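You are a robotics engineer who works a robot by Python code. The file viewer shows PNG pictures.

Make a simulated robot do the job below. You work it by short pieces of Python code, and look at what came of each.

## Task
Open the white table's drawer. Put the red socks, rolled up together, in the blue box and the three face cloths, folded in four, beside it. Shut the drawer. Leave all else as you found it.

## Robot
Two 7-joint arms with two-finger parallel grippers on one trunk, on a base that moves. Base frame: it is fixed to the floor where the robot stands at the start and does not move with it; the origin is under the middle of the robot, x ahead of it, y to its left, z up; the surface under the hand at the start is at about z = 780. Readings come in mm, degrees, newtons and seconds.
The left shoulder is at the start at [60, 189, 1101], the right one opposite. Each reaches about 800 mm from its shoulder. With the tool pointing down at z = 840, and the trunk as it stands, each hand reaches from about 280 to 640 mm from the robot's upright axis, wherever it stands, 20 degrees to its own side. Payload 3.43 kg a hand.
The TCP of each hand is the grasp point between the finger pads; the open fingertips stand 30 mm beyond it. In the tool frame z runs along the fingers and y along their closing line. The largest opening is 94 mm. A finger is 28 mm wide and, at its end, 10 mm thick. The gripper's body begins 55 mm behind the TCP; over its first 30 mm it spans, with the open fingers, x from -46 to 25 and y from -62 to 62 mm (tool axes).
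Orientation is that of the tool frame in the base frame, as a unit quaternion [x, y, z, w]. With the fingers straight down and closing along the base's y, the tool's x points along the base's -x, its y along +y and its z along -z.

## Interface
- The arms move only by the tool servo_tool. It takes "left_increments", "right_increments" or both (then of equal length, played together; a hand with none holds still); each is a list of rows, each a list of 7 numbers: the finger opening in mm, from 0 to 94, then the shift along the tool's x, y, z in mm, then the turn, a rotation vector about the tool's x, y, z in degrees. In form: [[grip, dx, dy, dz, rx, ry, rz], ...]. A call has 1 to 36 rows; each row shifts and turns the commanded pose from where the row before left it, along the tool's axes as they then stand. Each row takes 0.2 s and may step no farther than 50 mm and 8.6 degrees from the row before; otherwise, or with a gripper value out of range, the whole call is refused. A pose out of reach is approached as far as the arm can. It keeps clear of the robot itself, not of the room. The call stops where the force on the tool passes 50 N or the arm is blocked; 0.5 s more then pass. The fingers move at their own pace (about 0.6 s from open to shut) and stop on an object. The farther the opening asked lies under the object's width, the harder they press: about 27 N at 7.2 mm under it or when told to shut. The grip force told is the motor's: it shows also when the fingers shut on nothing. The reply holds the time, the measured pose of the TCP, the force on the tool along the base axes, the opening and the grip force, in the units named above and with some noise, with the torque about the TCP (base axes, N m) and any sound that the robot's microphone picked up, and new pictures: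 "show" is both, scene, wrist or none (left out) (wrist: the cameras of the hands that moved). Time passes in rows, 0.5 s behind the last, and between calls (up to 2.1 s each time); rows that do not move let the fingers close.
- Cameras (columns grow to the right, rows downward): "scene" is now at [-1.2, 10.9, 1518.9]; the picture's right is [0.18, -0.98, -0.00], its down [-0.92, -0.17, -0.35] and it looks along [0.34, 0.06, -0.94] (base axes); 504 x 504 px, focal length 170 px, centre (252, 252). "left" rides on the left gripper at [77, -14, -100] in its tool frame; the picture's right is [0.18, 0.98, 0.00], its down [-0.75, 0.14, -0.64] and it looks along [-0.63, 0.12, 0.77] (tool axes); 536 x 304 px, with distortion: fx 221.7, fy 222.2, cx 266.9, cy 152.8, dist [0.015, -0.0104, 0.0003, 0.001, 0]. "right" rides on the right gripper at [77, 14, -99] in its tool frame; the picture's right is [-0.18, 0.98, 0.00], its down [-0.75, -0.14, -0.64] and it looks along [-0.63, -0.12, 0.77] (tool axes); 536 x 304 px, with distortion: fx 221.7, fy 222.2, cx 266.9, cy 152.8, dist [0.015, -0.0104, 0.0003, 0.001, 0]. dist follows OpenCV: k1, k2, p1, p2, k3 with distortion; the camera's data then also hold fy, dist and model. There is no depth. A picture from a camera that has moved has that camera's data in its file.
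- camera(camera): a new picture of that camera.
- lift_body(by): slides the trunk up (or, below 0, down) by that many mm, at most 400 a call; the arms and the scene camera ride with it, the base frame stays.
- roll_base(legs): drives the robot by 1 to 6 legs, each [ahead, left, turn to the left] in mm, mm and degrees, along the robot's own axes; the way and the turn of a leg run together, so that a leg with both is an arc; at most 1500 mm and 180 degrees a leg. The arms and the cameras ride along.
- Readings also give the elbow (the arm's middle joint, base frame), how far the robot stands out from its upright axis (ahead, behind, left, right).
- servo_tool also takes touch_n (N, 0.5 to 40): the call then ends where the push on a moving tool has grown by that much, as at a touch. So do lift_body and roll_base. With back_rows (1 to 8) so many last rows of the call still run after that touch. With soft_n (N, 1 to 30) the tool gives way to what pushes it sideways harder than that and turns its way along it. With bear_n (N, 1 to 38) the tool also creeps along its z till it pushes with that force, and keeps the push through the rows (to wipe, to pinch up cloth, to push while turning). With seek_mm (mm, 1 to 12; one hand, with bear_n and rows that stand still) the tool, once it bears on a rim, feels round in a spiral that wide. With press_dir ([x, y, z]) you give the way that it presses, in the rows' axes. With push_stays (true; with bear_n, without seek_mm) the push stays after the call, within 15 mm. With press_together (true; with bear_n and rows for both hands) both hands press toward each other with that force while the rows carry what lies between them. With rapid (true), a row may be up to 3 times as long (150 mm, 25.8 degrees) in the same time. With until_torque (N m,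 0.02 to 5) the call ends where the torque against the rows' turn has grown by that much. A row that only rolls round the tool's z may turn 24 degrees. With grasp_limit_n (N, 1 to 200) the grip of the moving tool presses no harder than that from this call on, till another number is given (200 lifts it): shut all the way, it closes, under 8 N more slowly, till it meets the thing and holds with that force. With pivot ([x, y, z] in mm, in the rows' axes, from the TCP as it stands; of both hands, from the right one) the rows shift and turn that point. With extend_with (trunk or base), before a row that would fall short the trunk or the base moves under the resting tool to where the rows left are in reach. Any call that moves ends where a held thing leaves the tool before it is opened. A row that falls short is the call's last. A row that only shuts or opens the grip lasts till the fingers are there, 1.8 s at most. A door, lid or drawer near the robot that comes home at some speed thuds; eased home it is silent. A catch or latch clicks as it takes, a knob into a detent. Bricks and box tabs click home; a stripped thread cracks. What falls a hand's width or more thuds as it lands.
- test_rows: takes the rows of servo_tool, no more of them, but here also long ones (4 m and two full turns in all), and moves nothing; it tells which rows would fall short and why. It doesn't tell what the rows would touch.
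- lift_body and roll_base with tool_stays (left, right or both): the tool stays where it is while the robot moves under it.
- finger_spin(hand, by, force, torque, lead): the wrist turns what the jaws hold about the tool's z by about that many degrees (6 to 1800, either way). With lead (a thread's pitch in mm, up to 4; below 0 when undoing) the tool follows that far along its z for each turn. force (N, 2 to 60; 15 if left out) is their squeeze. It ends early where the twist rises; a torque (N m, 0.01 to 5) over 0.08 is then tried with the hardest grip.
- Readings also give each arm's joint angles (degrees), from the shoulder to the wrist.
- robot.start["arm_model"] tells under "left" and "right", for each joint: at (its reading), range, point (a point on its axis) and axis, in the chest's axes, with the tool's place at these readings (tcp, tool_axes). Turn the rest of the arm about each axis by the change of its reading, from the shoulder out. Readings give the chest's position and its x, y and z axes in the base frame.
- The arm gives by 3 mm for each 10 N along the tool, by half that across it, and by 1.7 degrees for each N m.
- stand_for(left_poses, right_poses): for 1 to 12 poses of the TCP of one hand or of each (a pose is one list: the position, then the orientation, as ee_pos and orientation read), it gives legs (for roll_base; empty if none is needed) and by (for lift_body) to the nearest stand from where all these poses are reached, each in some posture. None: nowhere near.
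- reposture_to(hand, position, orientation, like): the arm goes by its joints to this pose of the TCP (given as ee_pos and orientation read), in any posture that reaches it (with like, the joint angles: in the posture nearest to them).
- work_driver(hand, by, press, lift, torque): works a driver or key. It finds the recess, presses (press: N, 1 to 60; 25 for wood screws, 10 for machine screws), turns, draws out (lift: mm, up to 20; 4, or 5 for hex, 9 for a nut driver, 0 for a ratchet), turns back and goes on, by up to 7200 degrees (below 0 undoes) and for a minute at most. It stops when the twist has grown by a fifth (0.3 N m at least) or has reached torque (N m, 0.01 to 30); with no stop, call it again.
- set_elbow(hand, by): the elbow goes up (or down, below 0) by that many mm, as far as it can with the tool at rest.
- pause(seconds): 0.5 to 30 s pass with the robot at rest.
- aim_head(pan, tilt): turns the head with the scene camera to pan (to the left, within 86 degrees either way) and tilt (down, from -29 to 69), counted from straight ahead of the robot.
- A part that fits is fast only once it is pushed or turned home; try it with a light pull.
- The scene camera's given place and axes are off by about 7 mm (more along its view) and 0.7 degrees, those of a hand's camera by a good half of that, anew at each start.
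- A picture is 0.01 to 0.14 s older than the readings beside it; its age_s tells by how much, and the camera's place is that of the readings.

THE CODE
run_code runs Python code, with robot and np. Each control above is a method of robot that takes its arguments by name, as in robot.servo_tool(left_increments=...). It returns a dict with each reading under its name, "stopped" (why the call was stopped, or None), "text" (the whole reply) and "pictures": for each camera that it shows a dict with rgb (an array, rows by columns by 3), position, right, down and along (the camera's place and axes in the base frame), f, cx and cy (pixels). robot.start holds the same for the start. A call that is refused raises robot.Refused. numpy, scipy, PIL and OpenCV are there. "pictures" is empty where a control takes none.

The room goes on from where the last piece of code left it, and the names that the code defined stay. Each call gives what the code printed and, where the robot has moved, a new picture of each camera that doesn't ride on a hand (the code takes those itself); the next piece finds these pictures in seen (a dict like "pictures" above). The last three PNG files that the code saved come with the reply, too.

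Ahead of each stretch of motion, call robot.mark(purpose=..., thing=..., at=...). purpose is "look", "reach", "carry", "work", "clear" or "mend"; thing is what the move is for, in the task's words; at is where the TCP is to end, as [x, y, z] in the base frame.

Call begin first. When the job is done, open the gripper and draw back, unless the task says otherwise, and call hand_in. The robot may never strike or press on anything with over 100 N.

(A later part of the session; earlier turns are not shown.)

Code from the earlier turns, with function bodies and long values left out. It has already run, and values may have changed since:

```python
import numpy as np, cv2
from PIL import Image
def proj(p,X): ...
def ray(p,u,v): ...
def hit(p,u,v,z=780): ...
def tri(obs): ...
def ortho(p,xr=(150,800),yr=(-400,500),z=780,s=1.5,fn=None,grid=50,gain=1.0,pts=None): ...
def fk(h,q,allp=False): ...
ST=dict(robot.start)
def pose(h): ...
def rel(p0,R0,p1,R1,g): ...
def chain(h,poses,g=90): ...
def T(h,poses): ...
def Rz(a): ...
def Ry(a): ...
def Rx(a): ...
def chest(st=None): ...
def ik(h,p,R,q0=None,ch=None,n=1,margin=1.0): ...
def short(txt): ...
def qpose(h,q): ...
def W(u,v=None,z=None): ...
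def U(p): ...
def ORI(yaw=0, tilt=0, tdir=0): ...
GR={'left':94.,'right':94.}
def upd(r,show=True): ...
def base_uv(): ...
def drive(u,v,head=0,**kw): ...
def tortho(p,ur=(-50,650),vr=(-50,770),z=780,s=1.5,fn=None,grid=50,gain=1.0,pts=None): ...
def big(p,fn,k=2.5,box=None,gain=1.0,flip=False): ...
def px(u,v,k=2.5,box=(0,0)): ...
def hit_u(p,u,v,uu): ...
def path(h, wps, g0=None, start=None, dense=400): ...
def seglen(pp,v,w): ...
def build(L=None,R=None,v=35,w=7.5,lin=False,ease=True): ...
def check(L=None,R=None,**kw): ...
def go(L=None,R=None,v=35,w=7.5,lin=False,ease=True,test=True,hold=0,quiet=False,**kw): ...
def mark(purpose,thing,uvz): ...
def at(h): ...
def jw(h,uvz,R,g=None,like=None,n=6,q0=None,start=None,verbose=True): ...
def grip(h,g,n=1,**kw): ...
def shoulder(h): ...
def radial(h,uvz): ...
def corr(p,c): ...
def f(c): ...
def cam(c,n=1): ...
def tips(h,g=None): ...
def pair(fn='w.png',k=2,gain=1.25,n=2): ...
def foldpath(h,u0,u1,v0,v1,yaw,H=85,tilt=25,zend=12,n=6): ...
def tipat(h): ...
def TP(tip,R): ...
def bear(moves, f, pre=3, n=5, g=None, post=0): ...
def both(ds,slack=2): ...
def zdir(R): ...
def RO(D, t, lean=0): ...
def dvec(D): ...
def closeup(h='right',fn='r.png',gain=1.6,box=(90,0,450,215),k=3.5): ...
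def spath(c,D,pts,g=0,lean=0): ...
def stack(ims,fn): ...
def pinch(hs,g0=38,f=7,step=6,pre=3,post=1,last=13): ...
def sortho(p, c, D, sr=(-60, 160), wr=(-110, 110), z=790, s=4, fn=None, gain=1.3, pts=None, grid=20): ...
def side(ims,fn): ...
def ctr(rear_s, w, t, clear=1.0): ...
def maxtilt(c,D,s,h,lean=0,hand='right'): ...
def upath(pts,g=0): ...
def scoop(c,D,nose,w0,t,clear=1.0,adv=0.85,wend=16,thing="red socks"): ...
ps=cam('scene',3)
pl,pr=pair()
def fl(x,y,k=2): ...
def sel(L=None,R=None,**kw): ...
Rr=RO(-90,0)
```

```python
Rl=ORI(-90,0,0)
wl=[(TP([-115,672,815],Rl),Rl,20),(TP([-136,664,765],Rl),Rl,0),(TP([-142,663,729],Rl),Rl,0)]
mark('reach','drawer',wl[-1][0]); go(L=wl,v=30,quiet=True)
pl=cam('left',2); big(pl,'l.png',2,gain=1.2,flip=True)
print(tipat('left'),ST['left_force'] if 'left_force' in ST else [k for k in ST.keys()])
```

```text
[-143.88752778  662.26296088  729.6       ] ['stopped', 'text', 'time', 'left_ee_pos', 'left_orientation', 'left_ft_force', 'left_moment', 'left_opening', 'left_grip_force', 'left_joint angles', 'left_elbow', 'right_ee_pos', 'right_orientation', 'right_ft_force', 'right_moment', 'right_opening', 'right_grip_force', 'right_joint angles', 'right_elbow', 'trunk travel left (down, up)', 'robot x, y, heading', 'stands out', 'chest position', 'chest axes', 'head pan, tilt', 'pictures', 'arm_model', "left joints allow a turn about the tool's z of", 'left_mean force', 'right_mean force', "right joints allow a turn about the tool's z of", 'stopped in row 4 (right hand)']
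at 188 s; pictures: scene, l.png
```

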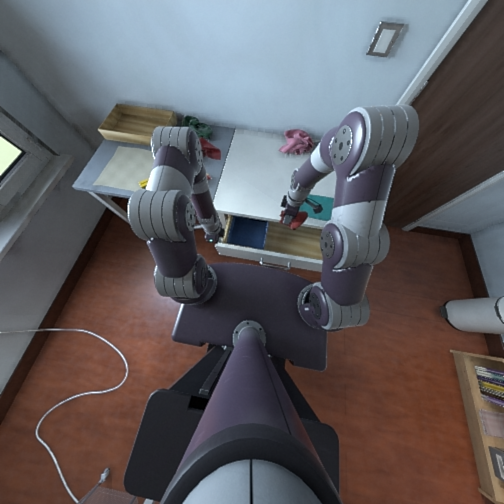

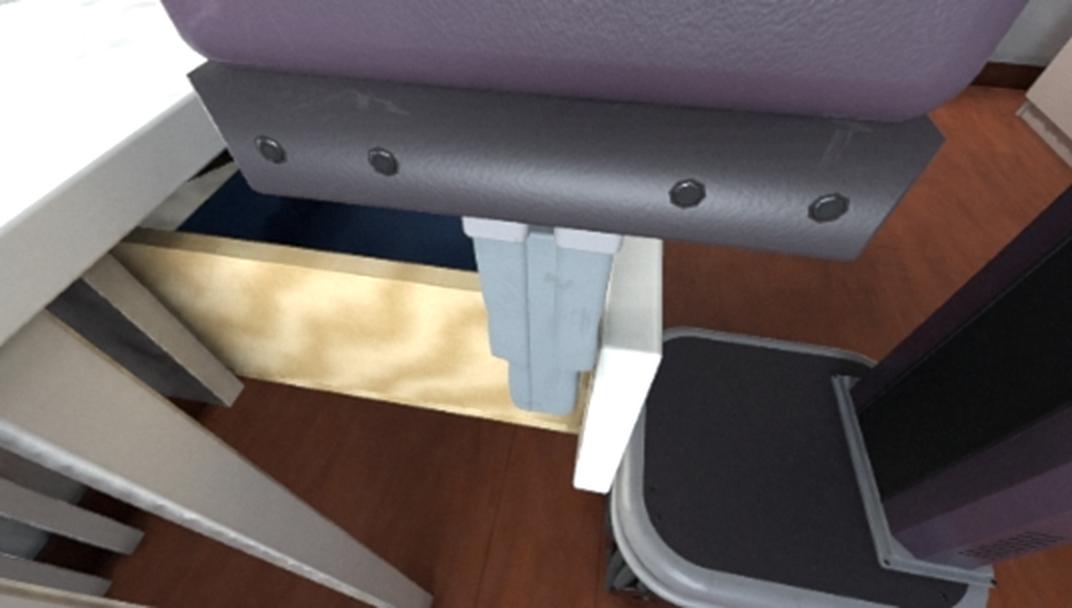

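```python
wl=[(TP([-242,662,729],Rl),Rl,0)]
mark('work','drawer',wl[-1][0]); go(L=wl,v=10,touch_n=24)
pl=cam('left',2); big(pl,'l.png',2,gain=1.2,flip=True)
print(tipat('left'))
```

```text
t 192.0 stopped: None
  left uvz [-236.4  662.7  759.9] zdir [ 0.01  0.   -1.  ] open 0.0 gf 21.4 F [11.5  3.1  2.5] q [13, 27, 55, 120, 0, -23, -103]
  right uvz [-44.1 353.9 894.5] zdir [ 0.  0. -1.] open 28.2 gf 3.4 F [ 0.1  0.  -0.2] q [-17, 42, -8, 121, 0, 25, -63]
   {"left joints allow a turn about the tool's z of": [70.0, -270.0]}
[-235.99558717  662.79703555  729.90311741]
at 192 s; pictures: scene, l.png
```

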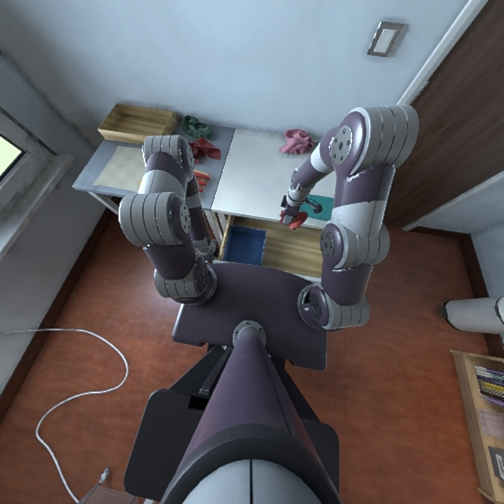

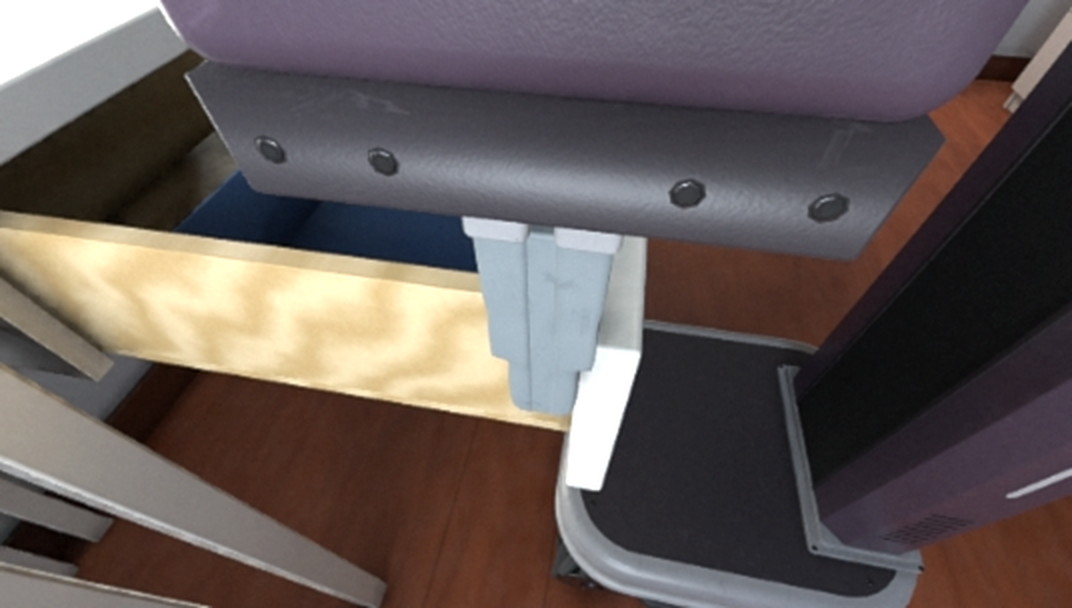

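```python
wl=[(np.array([-224,668,800.]),Rl,20),(np.array([-170,700,865.]),ORI(-90,0,0),60),(np.array([-125,725,900.]),ORI(-92,0,0),80)]
wr=[(np.array([-70,410,890.]),RO(-35,0),27),(np.array([-105,500,865.]),RO(-70,0),27),(np.array([-120,545,805.]),RO(-90,0),27)]
sel(L=wl,R=wr)
mark('carry','red socks',wr[-1][0]); go(L=wl,R=wr,v=30)
pl,pr=pair()
```

```text
12 rows: every row is in reach
t 195.3 stopped: None
  left uvz [-128.9  725.1  897.6] zdir [-0.01 -0.01 -1.  ] open 79.6 gf 0.1 F [-0.   0.1  0. ] q [20, 14, 28, 119, 0, 20, -112]
  right uvz [-119.9  543.6  805.2] zdir [-0. -0. -1.] open 27.9 gf 2.5 F [ 0.   0.  -0.3] q [-47, 57, -4, 106, 0, 20, 46]
   {"left joints allow a turn about the tool's z of": [60.0, -280.0], "right joints allow a turn about the tool's z of": [120.0, -220.0]}
at 196 s; pictures: scene, w.png
```

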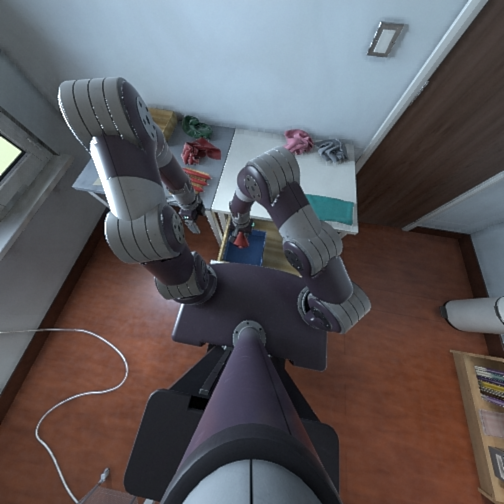

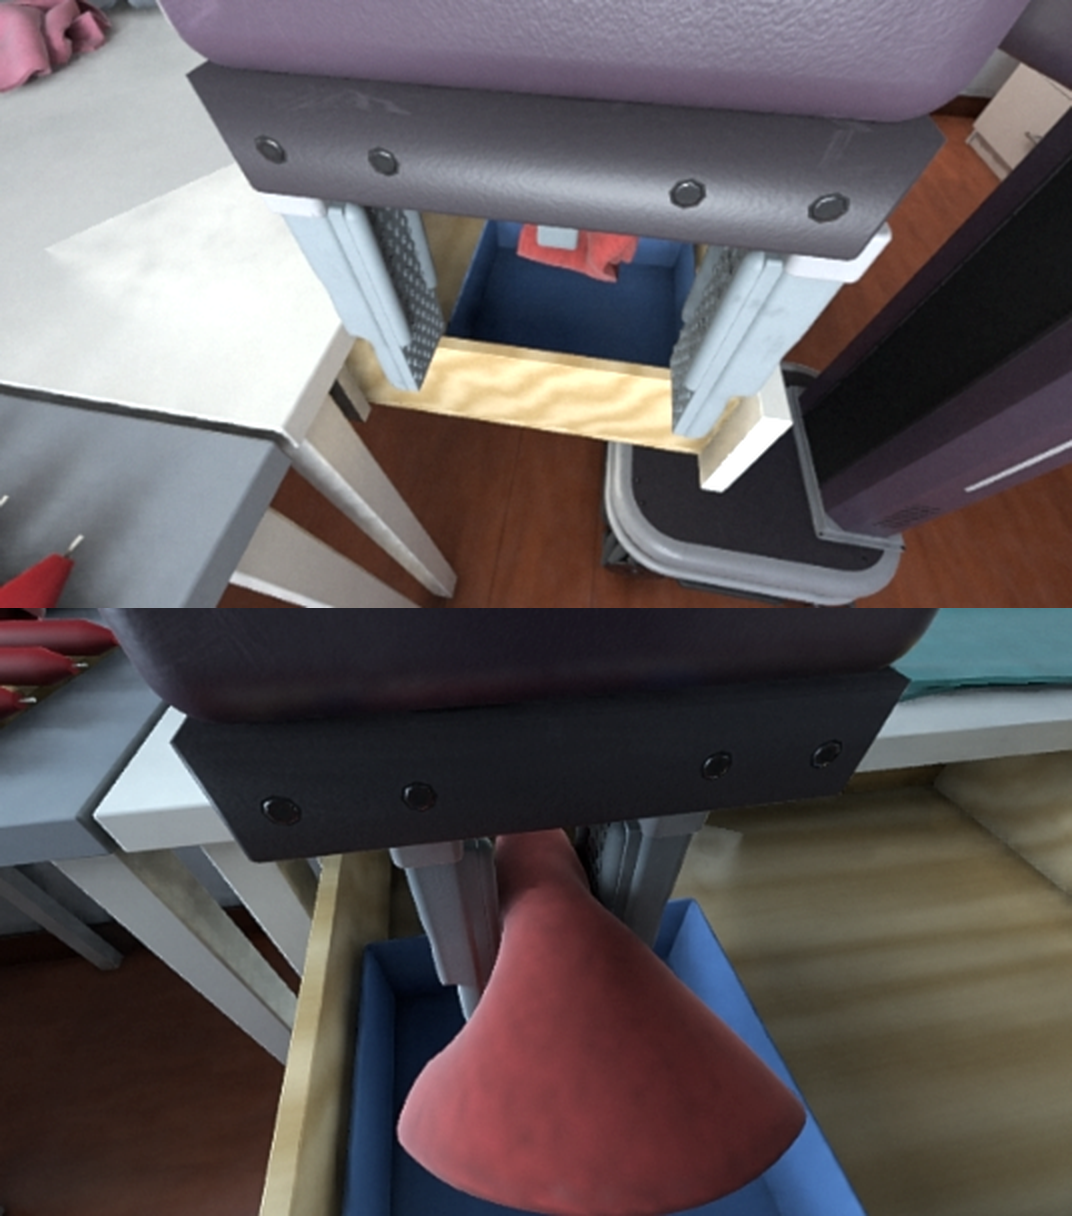

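```python
def tp(u,v,z,D,t,g,lean=0):
    R=RO(D,t,lean); return (TP([u,v,z],R),R,g)
wr=[tp(-122,560,715,-90,-6,27),tp(-122,564,678,-90,-12,27),tp(-122,548,662,-90,-16,27)]
mark('carry','red socks',wr[-1][0]); go(R=wr,v=16)
pl,pr=pair()
```

```text
t 197.9 stopped: None
  left uvz [-128.9  725.2  897.5] zdir [-0.01 -0.01 -1.  ] open 79.6 gf 0.1 F [ 0.  -0.2 -0.2] q [21, 14, 28, 119, 0, 20, -112]
  right uvz [-120.8  540.5  691.6] zdir [ 0.01  0.28 -0.96] open 27.9 gf 2.8 F [-0.1 -0.  -0.3] q [-40, 49, 49, 69, 82, 12, -40]
   {"right joints allow a turn about the tool's z of": [250.0, -180.0]}
at 199 s; pictures: scene, w.png
```

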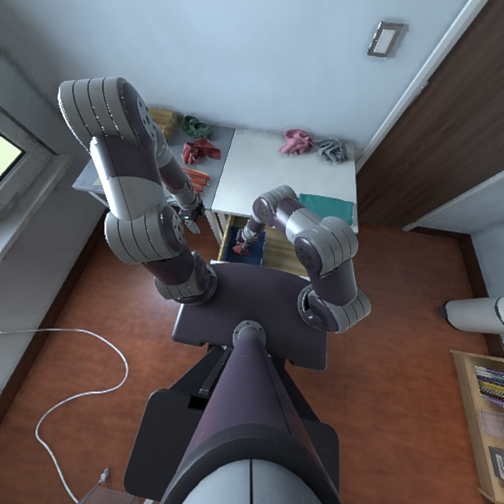

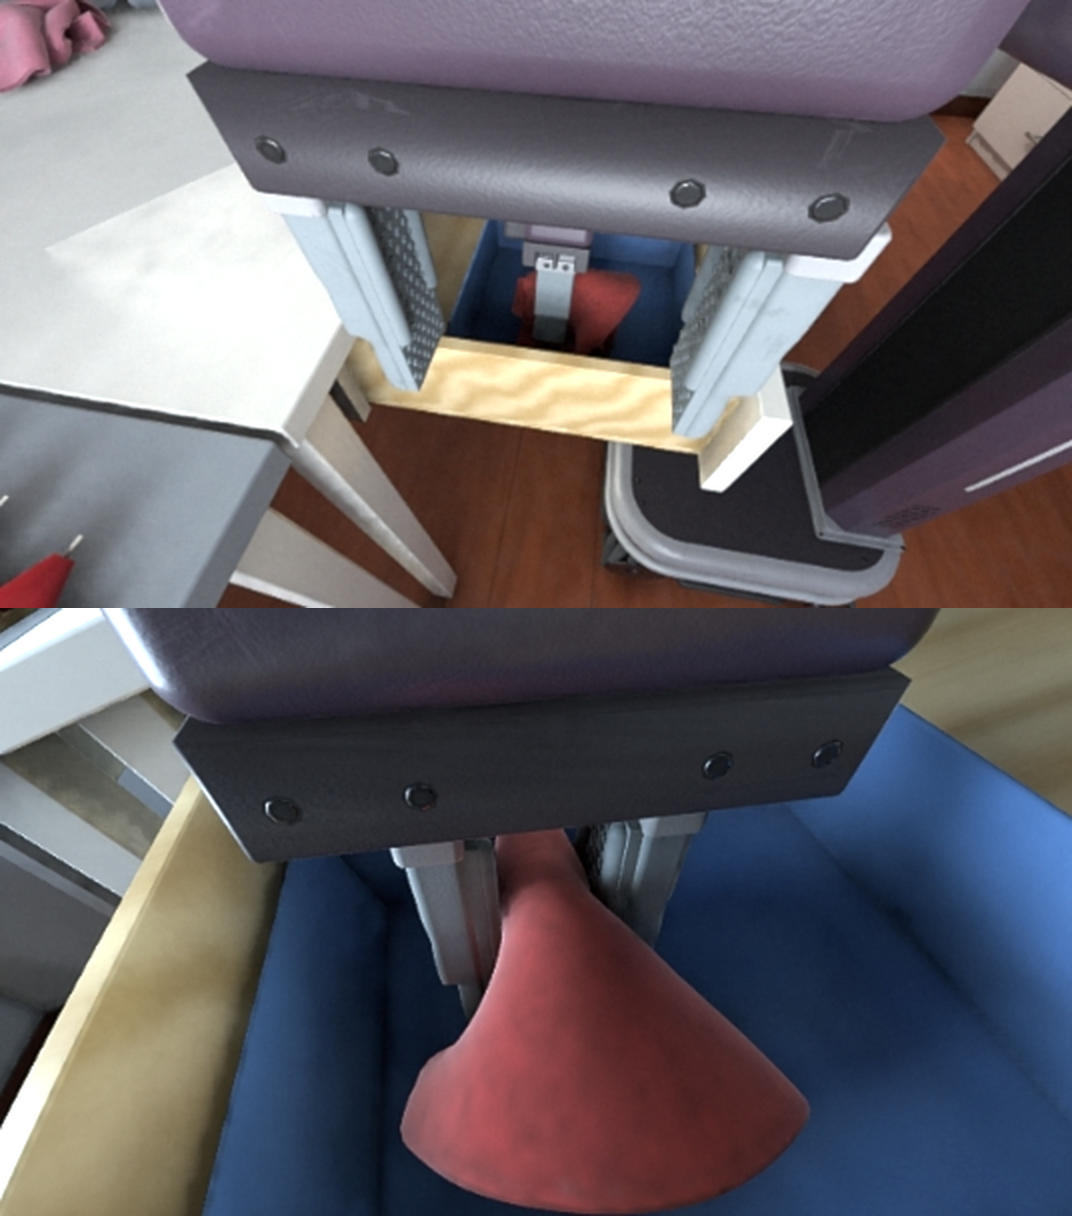

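```python
wr=[tp(-122,535,665,-90,-16,52),tp(-122,520,670,-90,-14,80),tp(-122,511,682,-90,-11,82)]
mark('clear','red socks',wr[-1][0]); go(R=wr,v=8,lin=True)
pl,pr=pair(gain=1.5)
```

```text
t 201.3 stopped: None
  left uvz [-128.9  725.   897.6] zdir [-0.01 -0.01 -1.  ] open 79.6 gf 0.0 F [-0.3 -0.1  0.2] q [20, 14, 28, 119, 0, 19, -112]
  right uvz [-122.6  504.9  710.2] zdir [-0.    0.19 -0.98] open 80.9 gf 0.1 F [-0.2 -0.1  0. ] q [-38, 49, 40, 83, 78, 9, -40]
   {"right joints allow a turn about the tool's z of": [250.0, -190.0]}
at 202 s; pictures: scene, w.png
```

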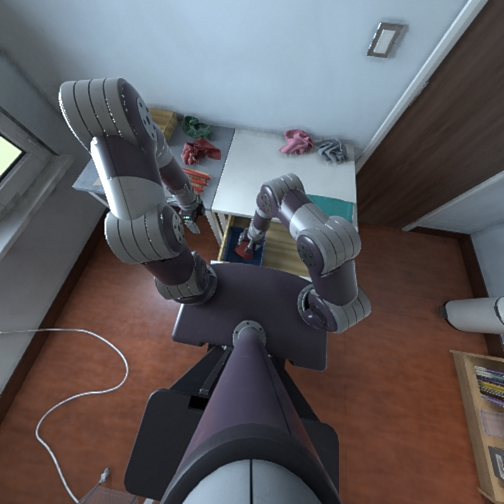

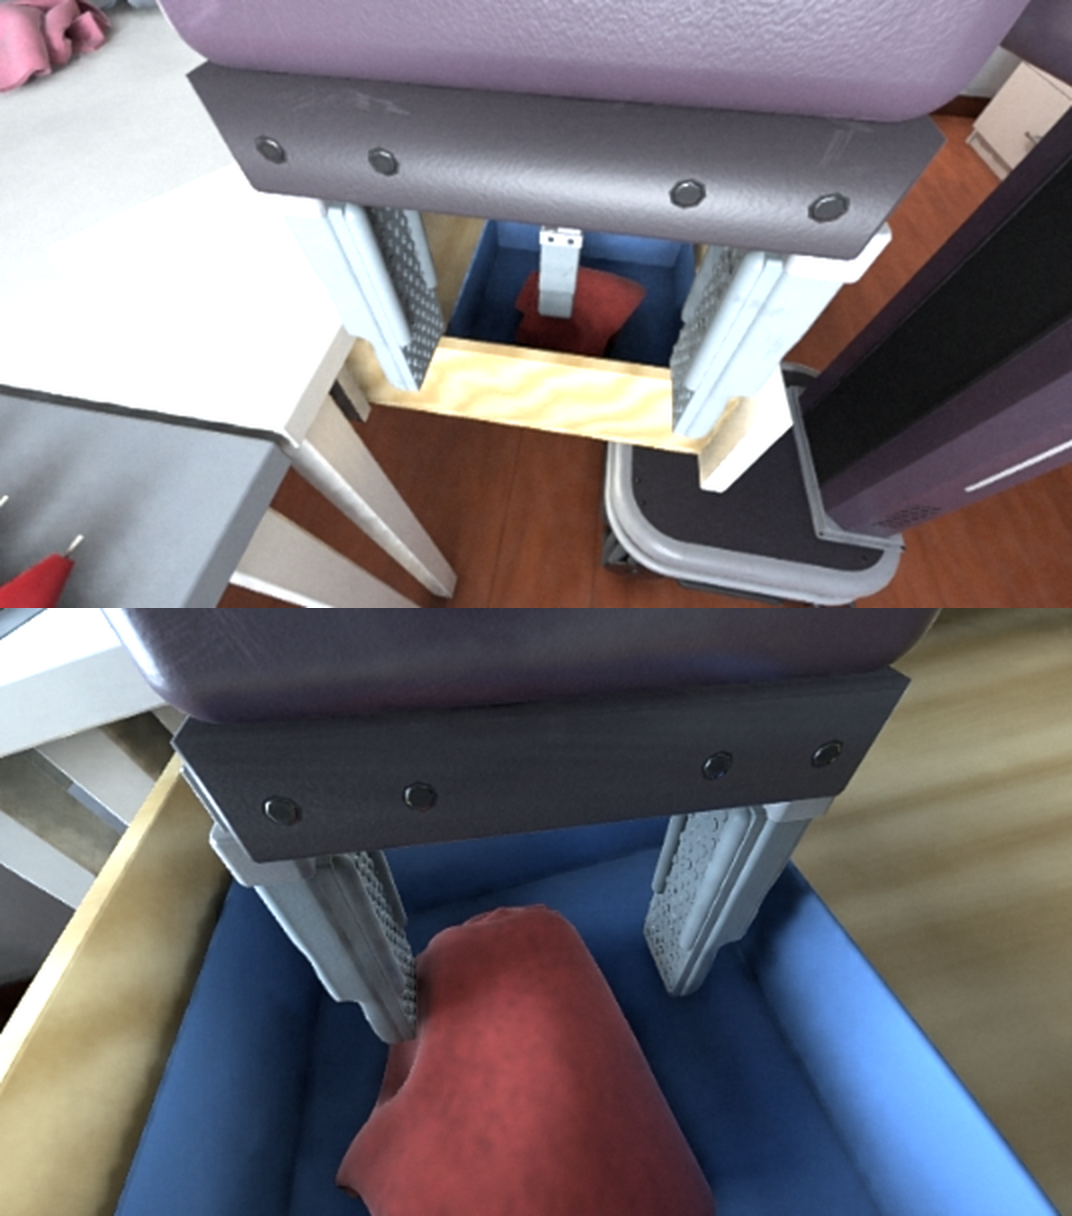

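```python
wr=[tp(-122,503,700,-90,-8,82),tp(-120,495,760,-90,-2,70),tp(-105,470,820,-90,0,55)]
mark('clear','red socks',wr[-1][0]); go(R=wr,v=25)
pl,pr=pair(gain=1.6)
ps=cam('scene',3)
tortho(ps,(-260,330),(-20,760),782,1.8,'o.png',grid=50,gain=1.2)
```

```text
t 203.7 stopped: None
  left uvz [-128.9  725.1  897.5] zdir [-0.01 -0.01 -1.  ] open 79.6 gf 0.0 F [ 0.  -0.1  0.2] q [21, 14, 28, 119, 0, 19, -112]
  right uvz [-104.6  469.6  851.1] zdir [ 0. -0. -1.] open 54.7 gf 0.1 F [ 0.2  0.2 -0.2] q [-37, 51, -12, 122, 0, 18, 38]
   {"right joints allow a turn about the tool's z of": [130.0, -210.0]}
at 204 s; pictures: scene, w.png, o.png
```

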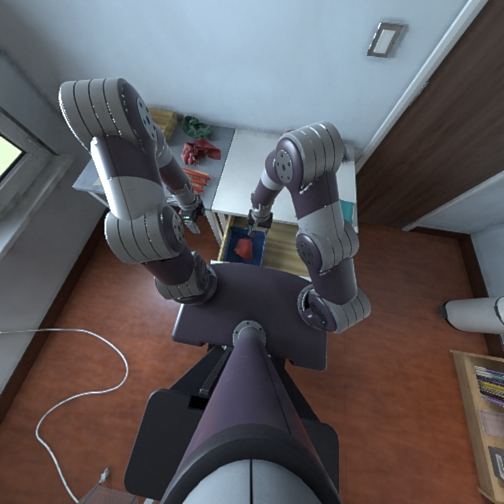

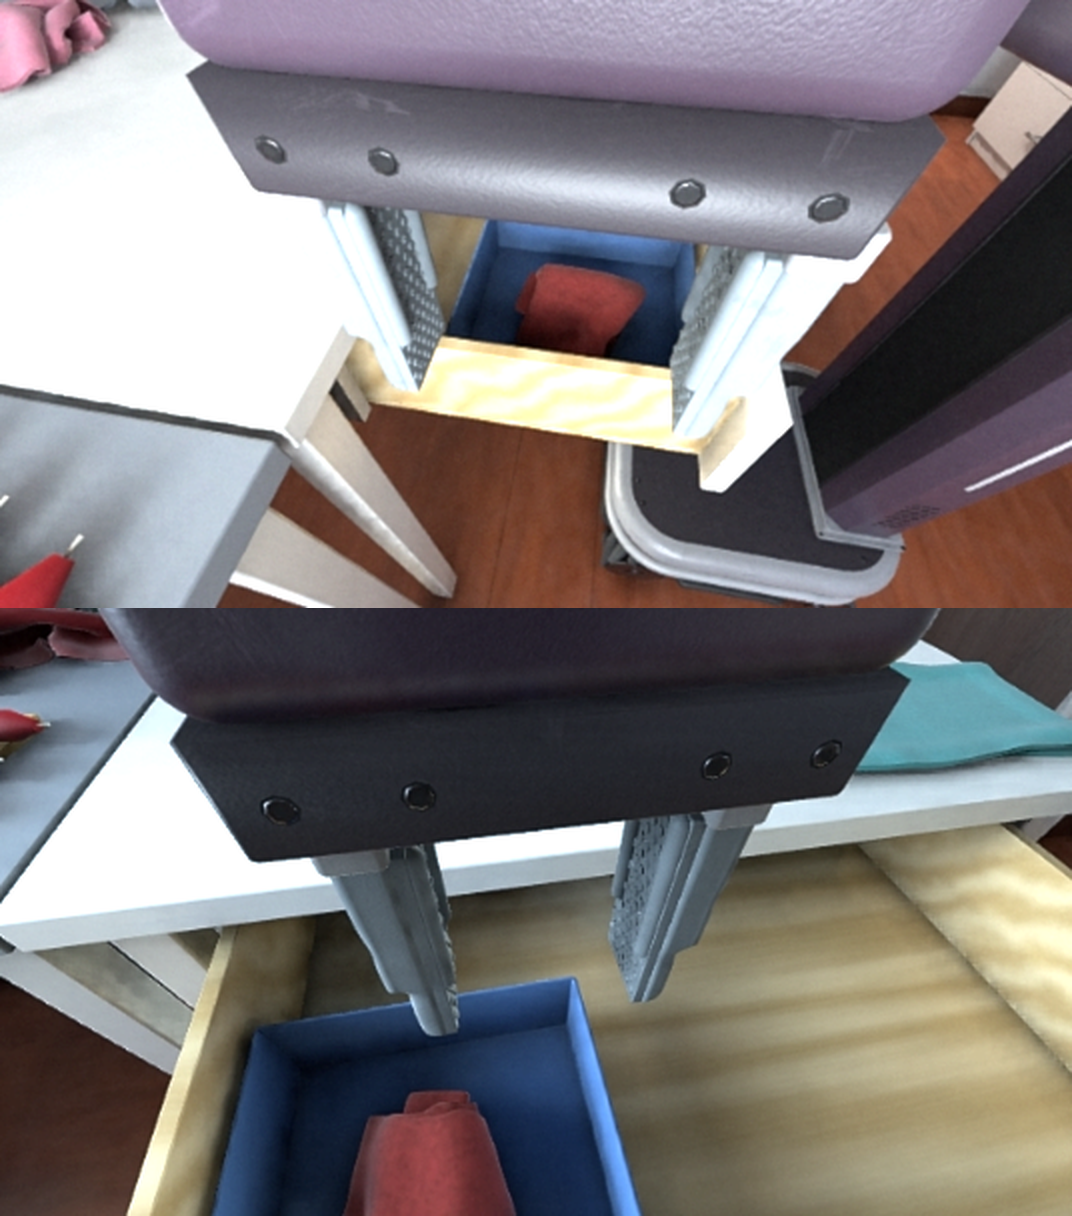

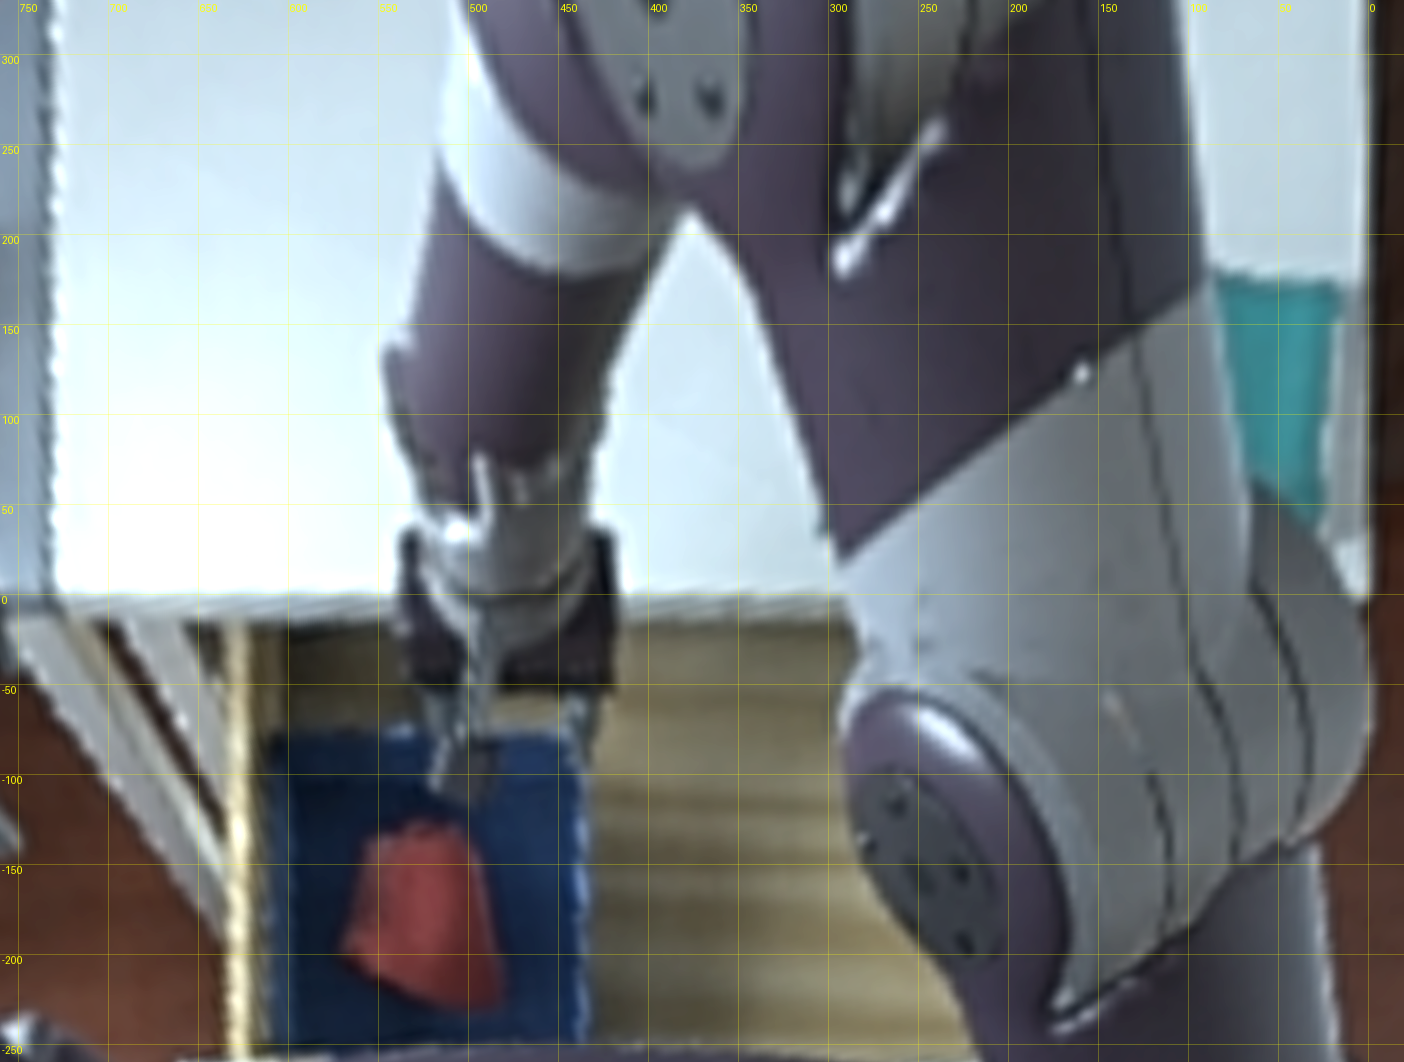

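```python
print(ST['trunk travel left (down, up)'])
wr=[tp(10,370,850,-90,2,46),tp(104,290,835,-90,4,42)]
mark('reach','teal face cloth',wr[-1][0]); go(R=wr,v=35)
pr=cam('right',3); big(pr,'r.png',2.5,gain=1.3,flip=True)
tortho(pr,(0,220),(120,360),782,5,'o.png',grid=20,gain=1.3)
for z in (950,1000,1050,1100):
    print(z,[round(ik('right',W(TP([u,280,z],RO(-90,0))),RO(-90,0),n=3,margin=2)[0],1) for u in (60,0,-60,-130)])
```

```text
[-671.0, 319.0]
t 206.2 stopped: None
  left uvz [-129.   724.6  897.7] zdir [-0.01 -0.01 -1.  ] open 79.6 gf 0.0 F [-0.2 -0.   0. ] q [21, 14, 28, 119, 0, 19, -112]
  right uvz [103.6 291.5 864.4] zdir [-0.   -0.07 -1.  ] open 41.8 gf 0.0 F [-0.2  0.2  0. ] q [-7, 67, -17, 84, -5, 46, 10]
   {"right joints allow a turn about the tool's z of": [160.0, -180.0]}
950 [np.float64(0.0), np.float64(0.0), np.float64(0.0), np.float64(0.0)]
1000 [np.float64(13.3), np.float64(0.0), np.float64(0.0), np.float64(0.0)]
1050 [np.float64(31.3), np.float64(18.2), np.float64(7.8), np.float64(0.1)]
1100 [np.float64(50.8), np.float64(40.2), np.float64(32.9), np.float64(29.6)]
at 206 s; pictures: scene, r.png, o.png
```

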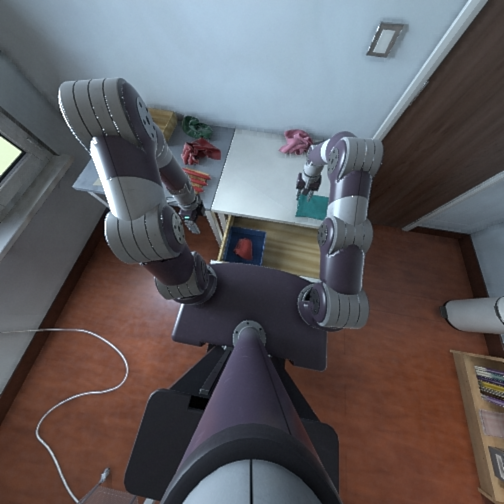

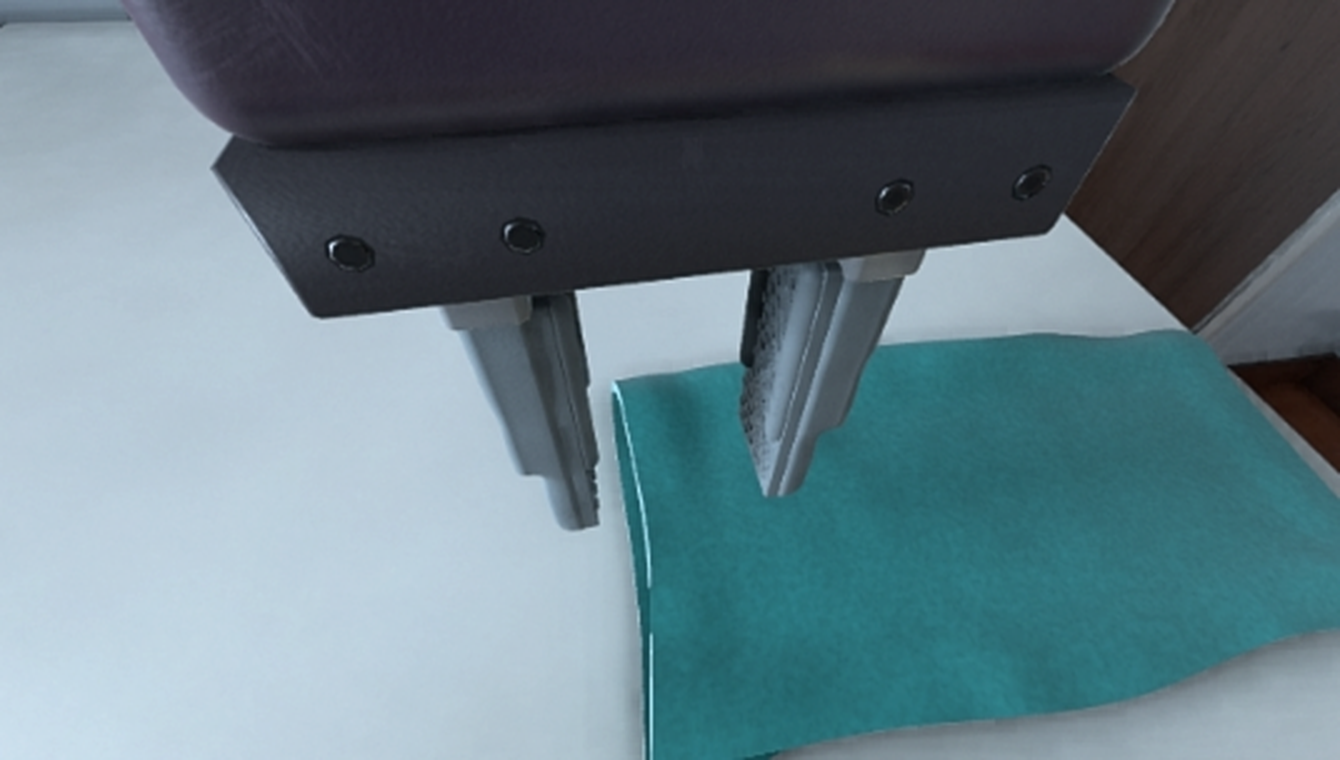

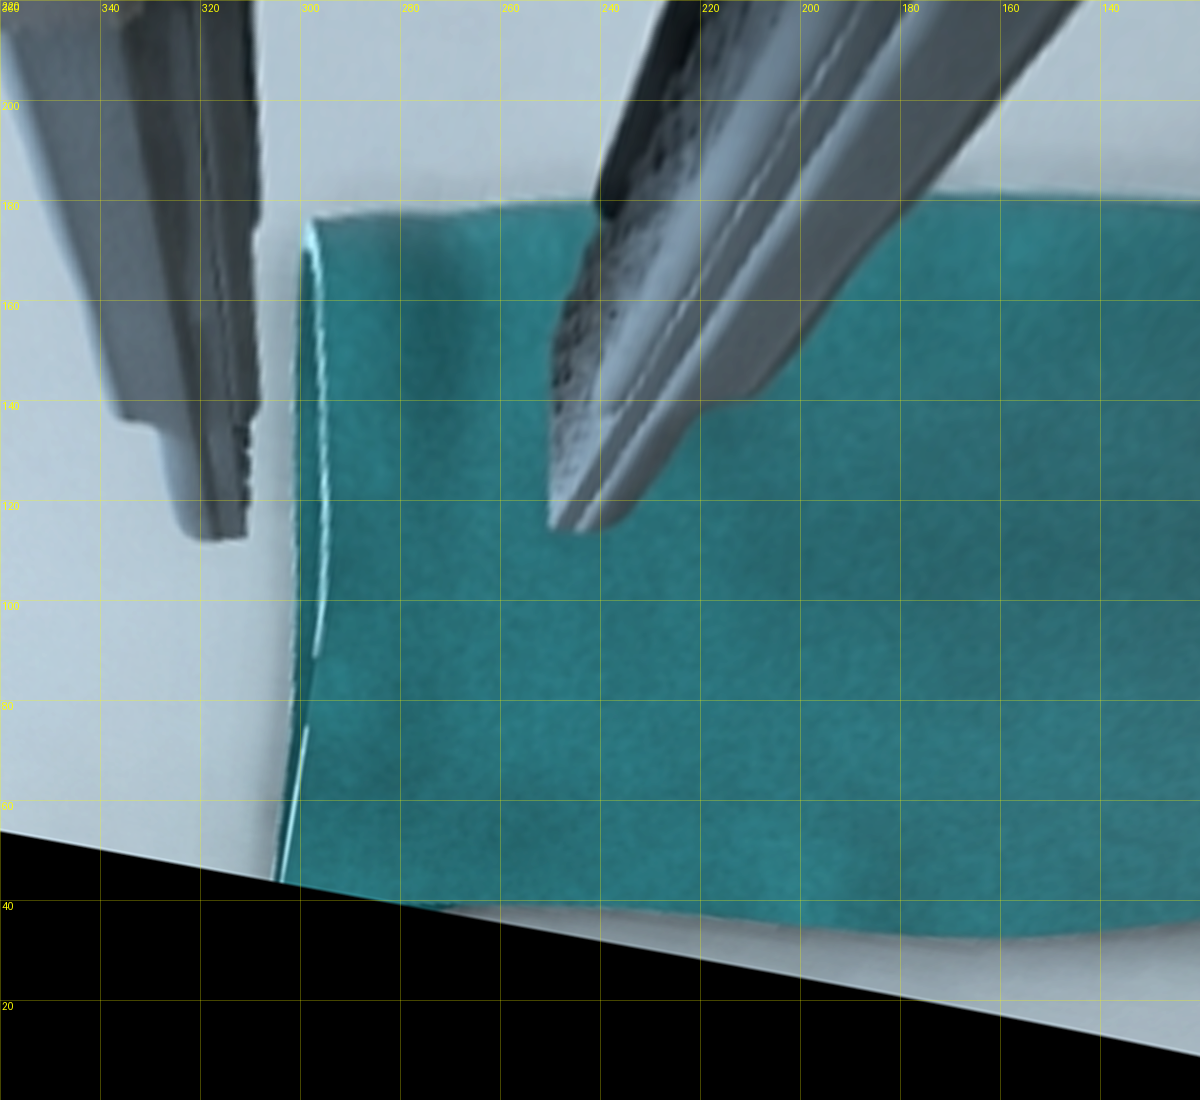

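```python
wr=[tp(106,279,800,-90,2.5,40),tp(106,278.5,785.5,-90,2.5,40)]
mark('reach','teal face cloth',wr[-1][0]); go(R=wr,v=14)
pr=closeup(box=(170,50,380,170),k=6,gain=1.3)
print(np.round(tips('right'),1))
```

```text
t 208.1 stopped: None
  left uvz [-128.9  724.6  897.7] zdir [-0.01 -0.01 -1.  ] open 79.6 gf 0.2 F [-0.1 -0.2  0.1] q [21, 14, 28, 119, 0, 19, -112]
  right uvz [106.2 279.9 815.5] zdir [-0.   -0.05 -1.  ] open 39.8 gf 0.0 F [0.1 0.1 0.3] q [-5, 72, -14, 81, -4, 41, 8]
   {"right joints allow a turn about the tool's z of": [160.0, -180.0]}
[[120.1 258.6 786.4]
 [120.1 298.4 784.6]
 [ 92.1 258.7 786.5]
 [ 92.1 298.4 784.6]]
at 208 s; pictures: scene, r.png
```

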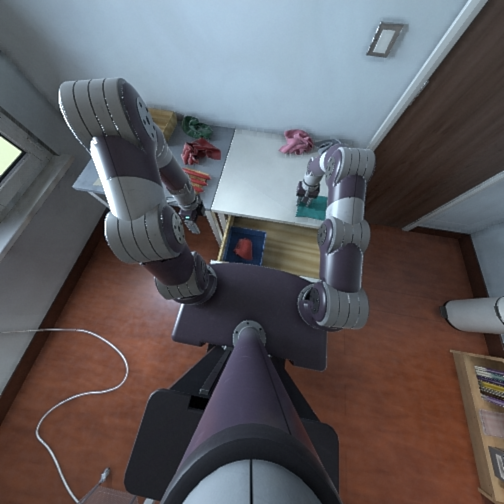

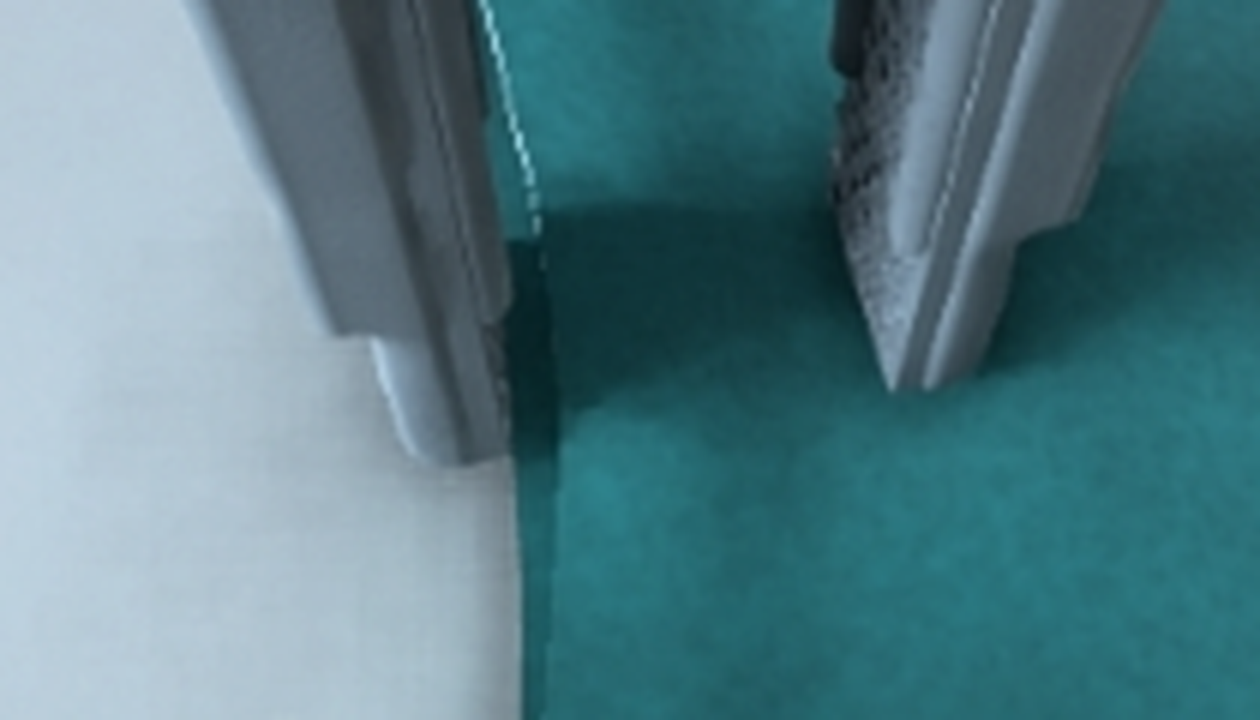

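```python
def pinch2(spec,g0=40,f=7,step=6,pre=3,post=1,last=16,first=None):
    # spec: {hand: sign of the shift along tool y (toward the finger that is to stay)}
    gs=[g for g in np.arange(g0-step,last-0.1,-step)]
    rows={}
    for h,sg in spec.items():
        r=[[g0,0,float((first or {}).get(h,0)),0,0,0,0]]+[[g0,0,0,0,0,0,0]]*(pre-1)
        r+=[[float(g),0,sg*step/2,0,0,0,0] for g in gs]+[[0,0,sg*(gs[-1]-7)/2,0,0,0,0]]+[[0,0,0,0,0,0,0]]*post
        rows[h+'_increments']=[[float(c) for c in x] for x in r]; GR[h]=0
    return upd(robot.servo_tool(**rows,bear_n=f))
mark('reach','teal face cloth',(106,262,811))
pinch2({'right':-1},first={'right':-2.5},pre=4)
pr=closeup(box=(120,20,430,220),k=4,gain=1.3)
print(np.round(tips('right'),1))
```

```text
t 210.6 stopped: None
  left uvz [-129.1  724.8  897.7] zdir [-0.01 -0.01 -1.  ] open 79.6 gf 0.1 F [ 0.2 -0.4  0.2] q [21, 14, 28, 119, 0, 19, -112]
  right uvz [106.7 261.8 812.4] zdir [ 0.01 -0.05 -1.  ] open 10.9 gf 24.9 F [0.1 1.9 6.4] q [-3, 72, -14, 82, -4, 40, 6]
   {"right joints allow a turn about the tool's z of": [160.0, -170.0]}
[[120.8 254.8 782.8]
 [120.9 265.7 782.3]
 [ 92.8 254.8 782.6]
 [ 92.9 265.7 782.1]]
at 211 s; pictures: scene, r.png
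```

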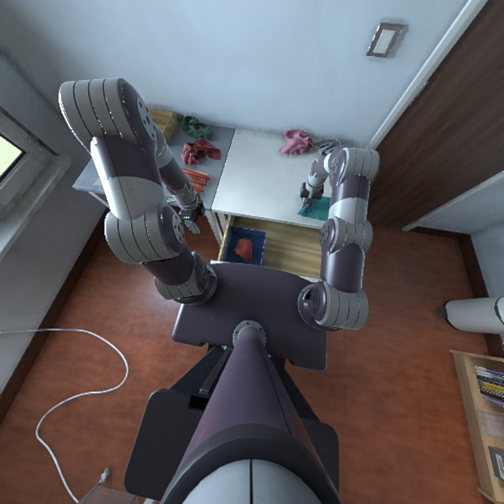

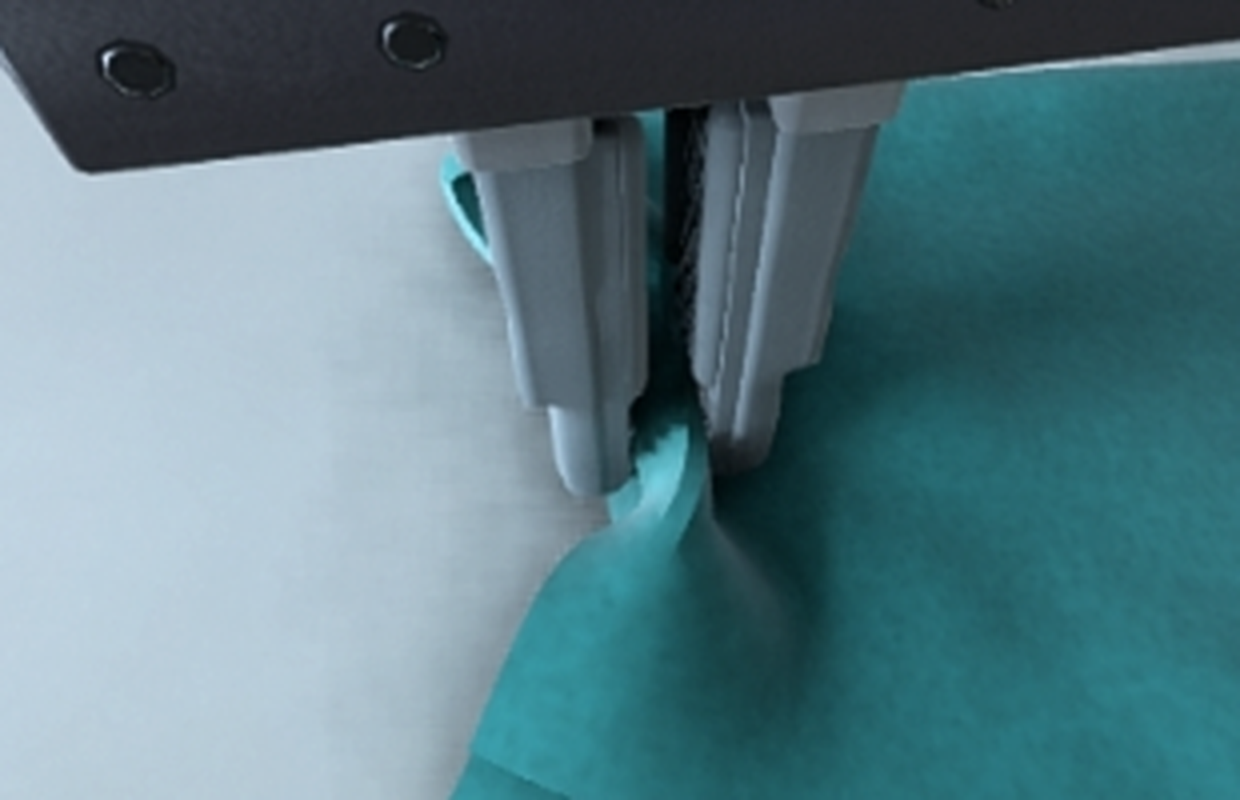

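```python
wr=[tp(105,255,810,-90,2,0),tp(103,225,870,-90,0,0),tp(100,190,915,-90,0,0)]
mark('carry','teal face cloth',wr[-1][0]); go(R=wr,v=22)
pr=cam('right',3); big(pr,'r.png',2.5,gain=1.3,flip=True)
ps=cam('scene',3); big(ps,'s.png',6,(260,150,380,250),gain=1.2)
```

```text
t 213.4 stopped: None
  left uvz [-129.   724.4  897.8] zdir [-0.01 -0.01 -1.  ] open 79.6 gf 0.0 F [ 0.2 -0.2  0.1] q [21, 14, 28, 119, 0, 19, -112]
  right uvz [ 99.8 188.7 940.2] zdir [-0.  0. -1.] open 10.5 gf 23.9 F [ 0.2 -0.1 -0.2] q [6, 58, -16, 85, 0, 53, -7]
   {"right joints allow a turn about the tool's z of": [180.0, -160.0]}
at 214 s; pictures: scene, r.png, s.png
```

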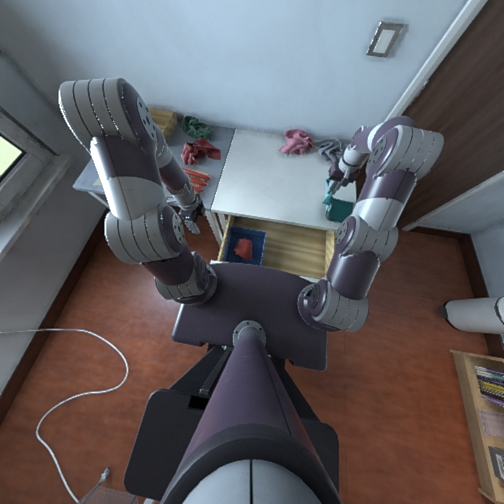

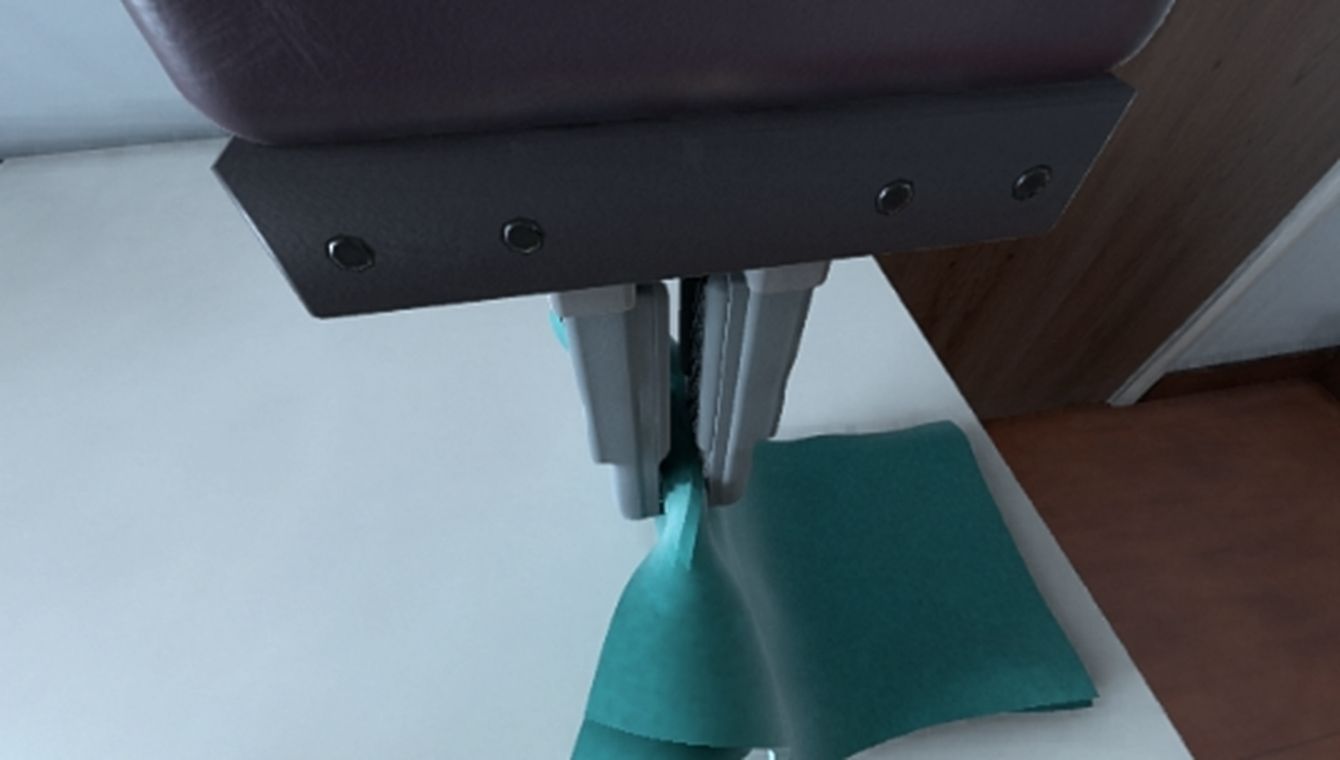

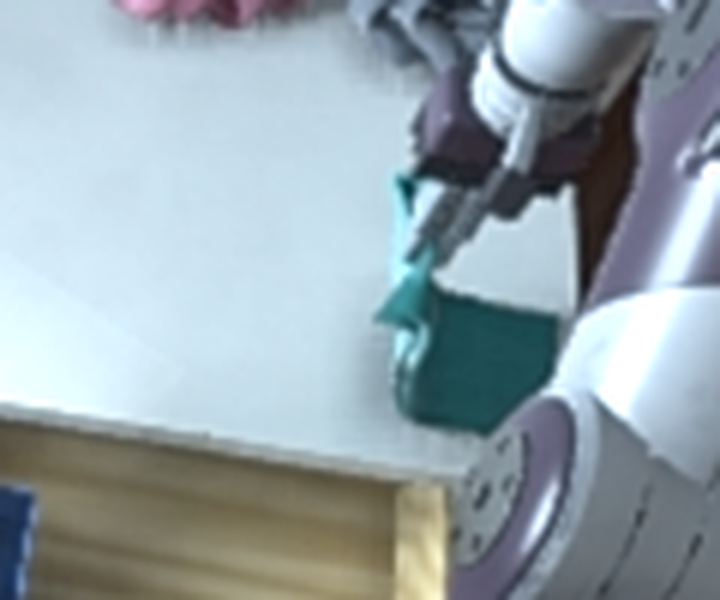

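```python
wr=[tp(55,150,960,-90,0,0),tp(-20,150,1002,-90,0,0),tp(-95,205,1010,-90,0,0),tp(-122,238,955,-90,0,0),tp(-122,243,905,-90,0,0)]
sel(R=wr,v=28)
mark('carry','teal face cloth',wr[-1][0]); go(R=wr,v=28)
pl,pr=pair()
ps=cam('scene',3); big(ps,'s.png',6,(230,170,380,290),gain=1.2)
```

```text
15 rows: every row is in reach
t 217.1 stopped: None
  left uvz [-129.1  724.4  897.8] zdir [-0.01 -0.01 -1.  ] open 79.6 gf 0.0 F [0.1 0.  0.2] q [21, 14, 28, 119, 0, 19, -112]
  right uvz [-122.7  242.8  935.3] zdir [ 0.    0.01 -1.  ] open 10.5 gf 23.9 F [-0.1 -0.  -0.1] q [1, 23, -2, 139, 1, 20, -2]
   {"right joints allow a turn about the tool's z of": [170.0, -170.0]}
at 220 s; pictures: scene, w.png, s.png
```

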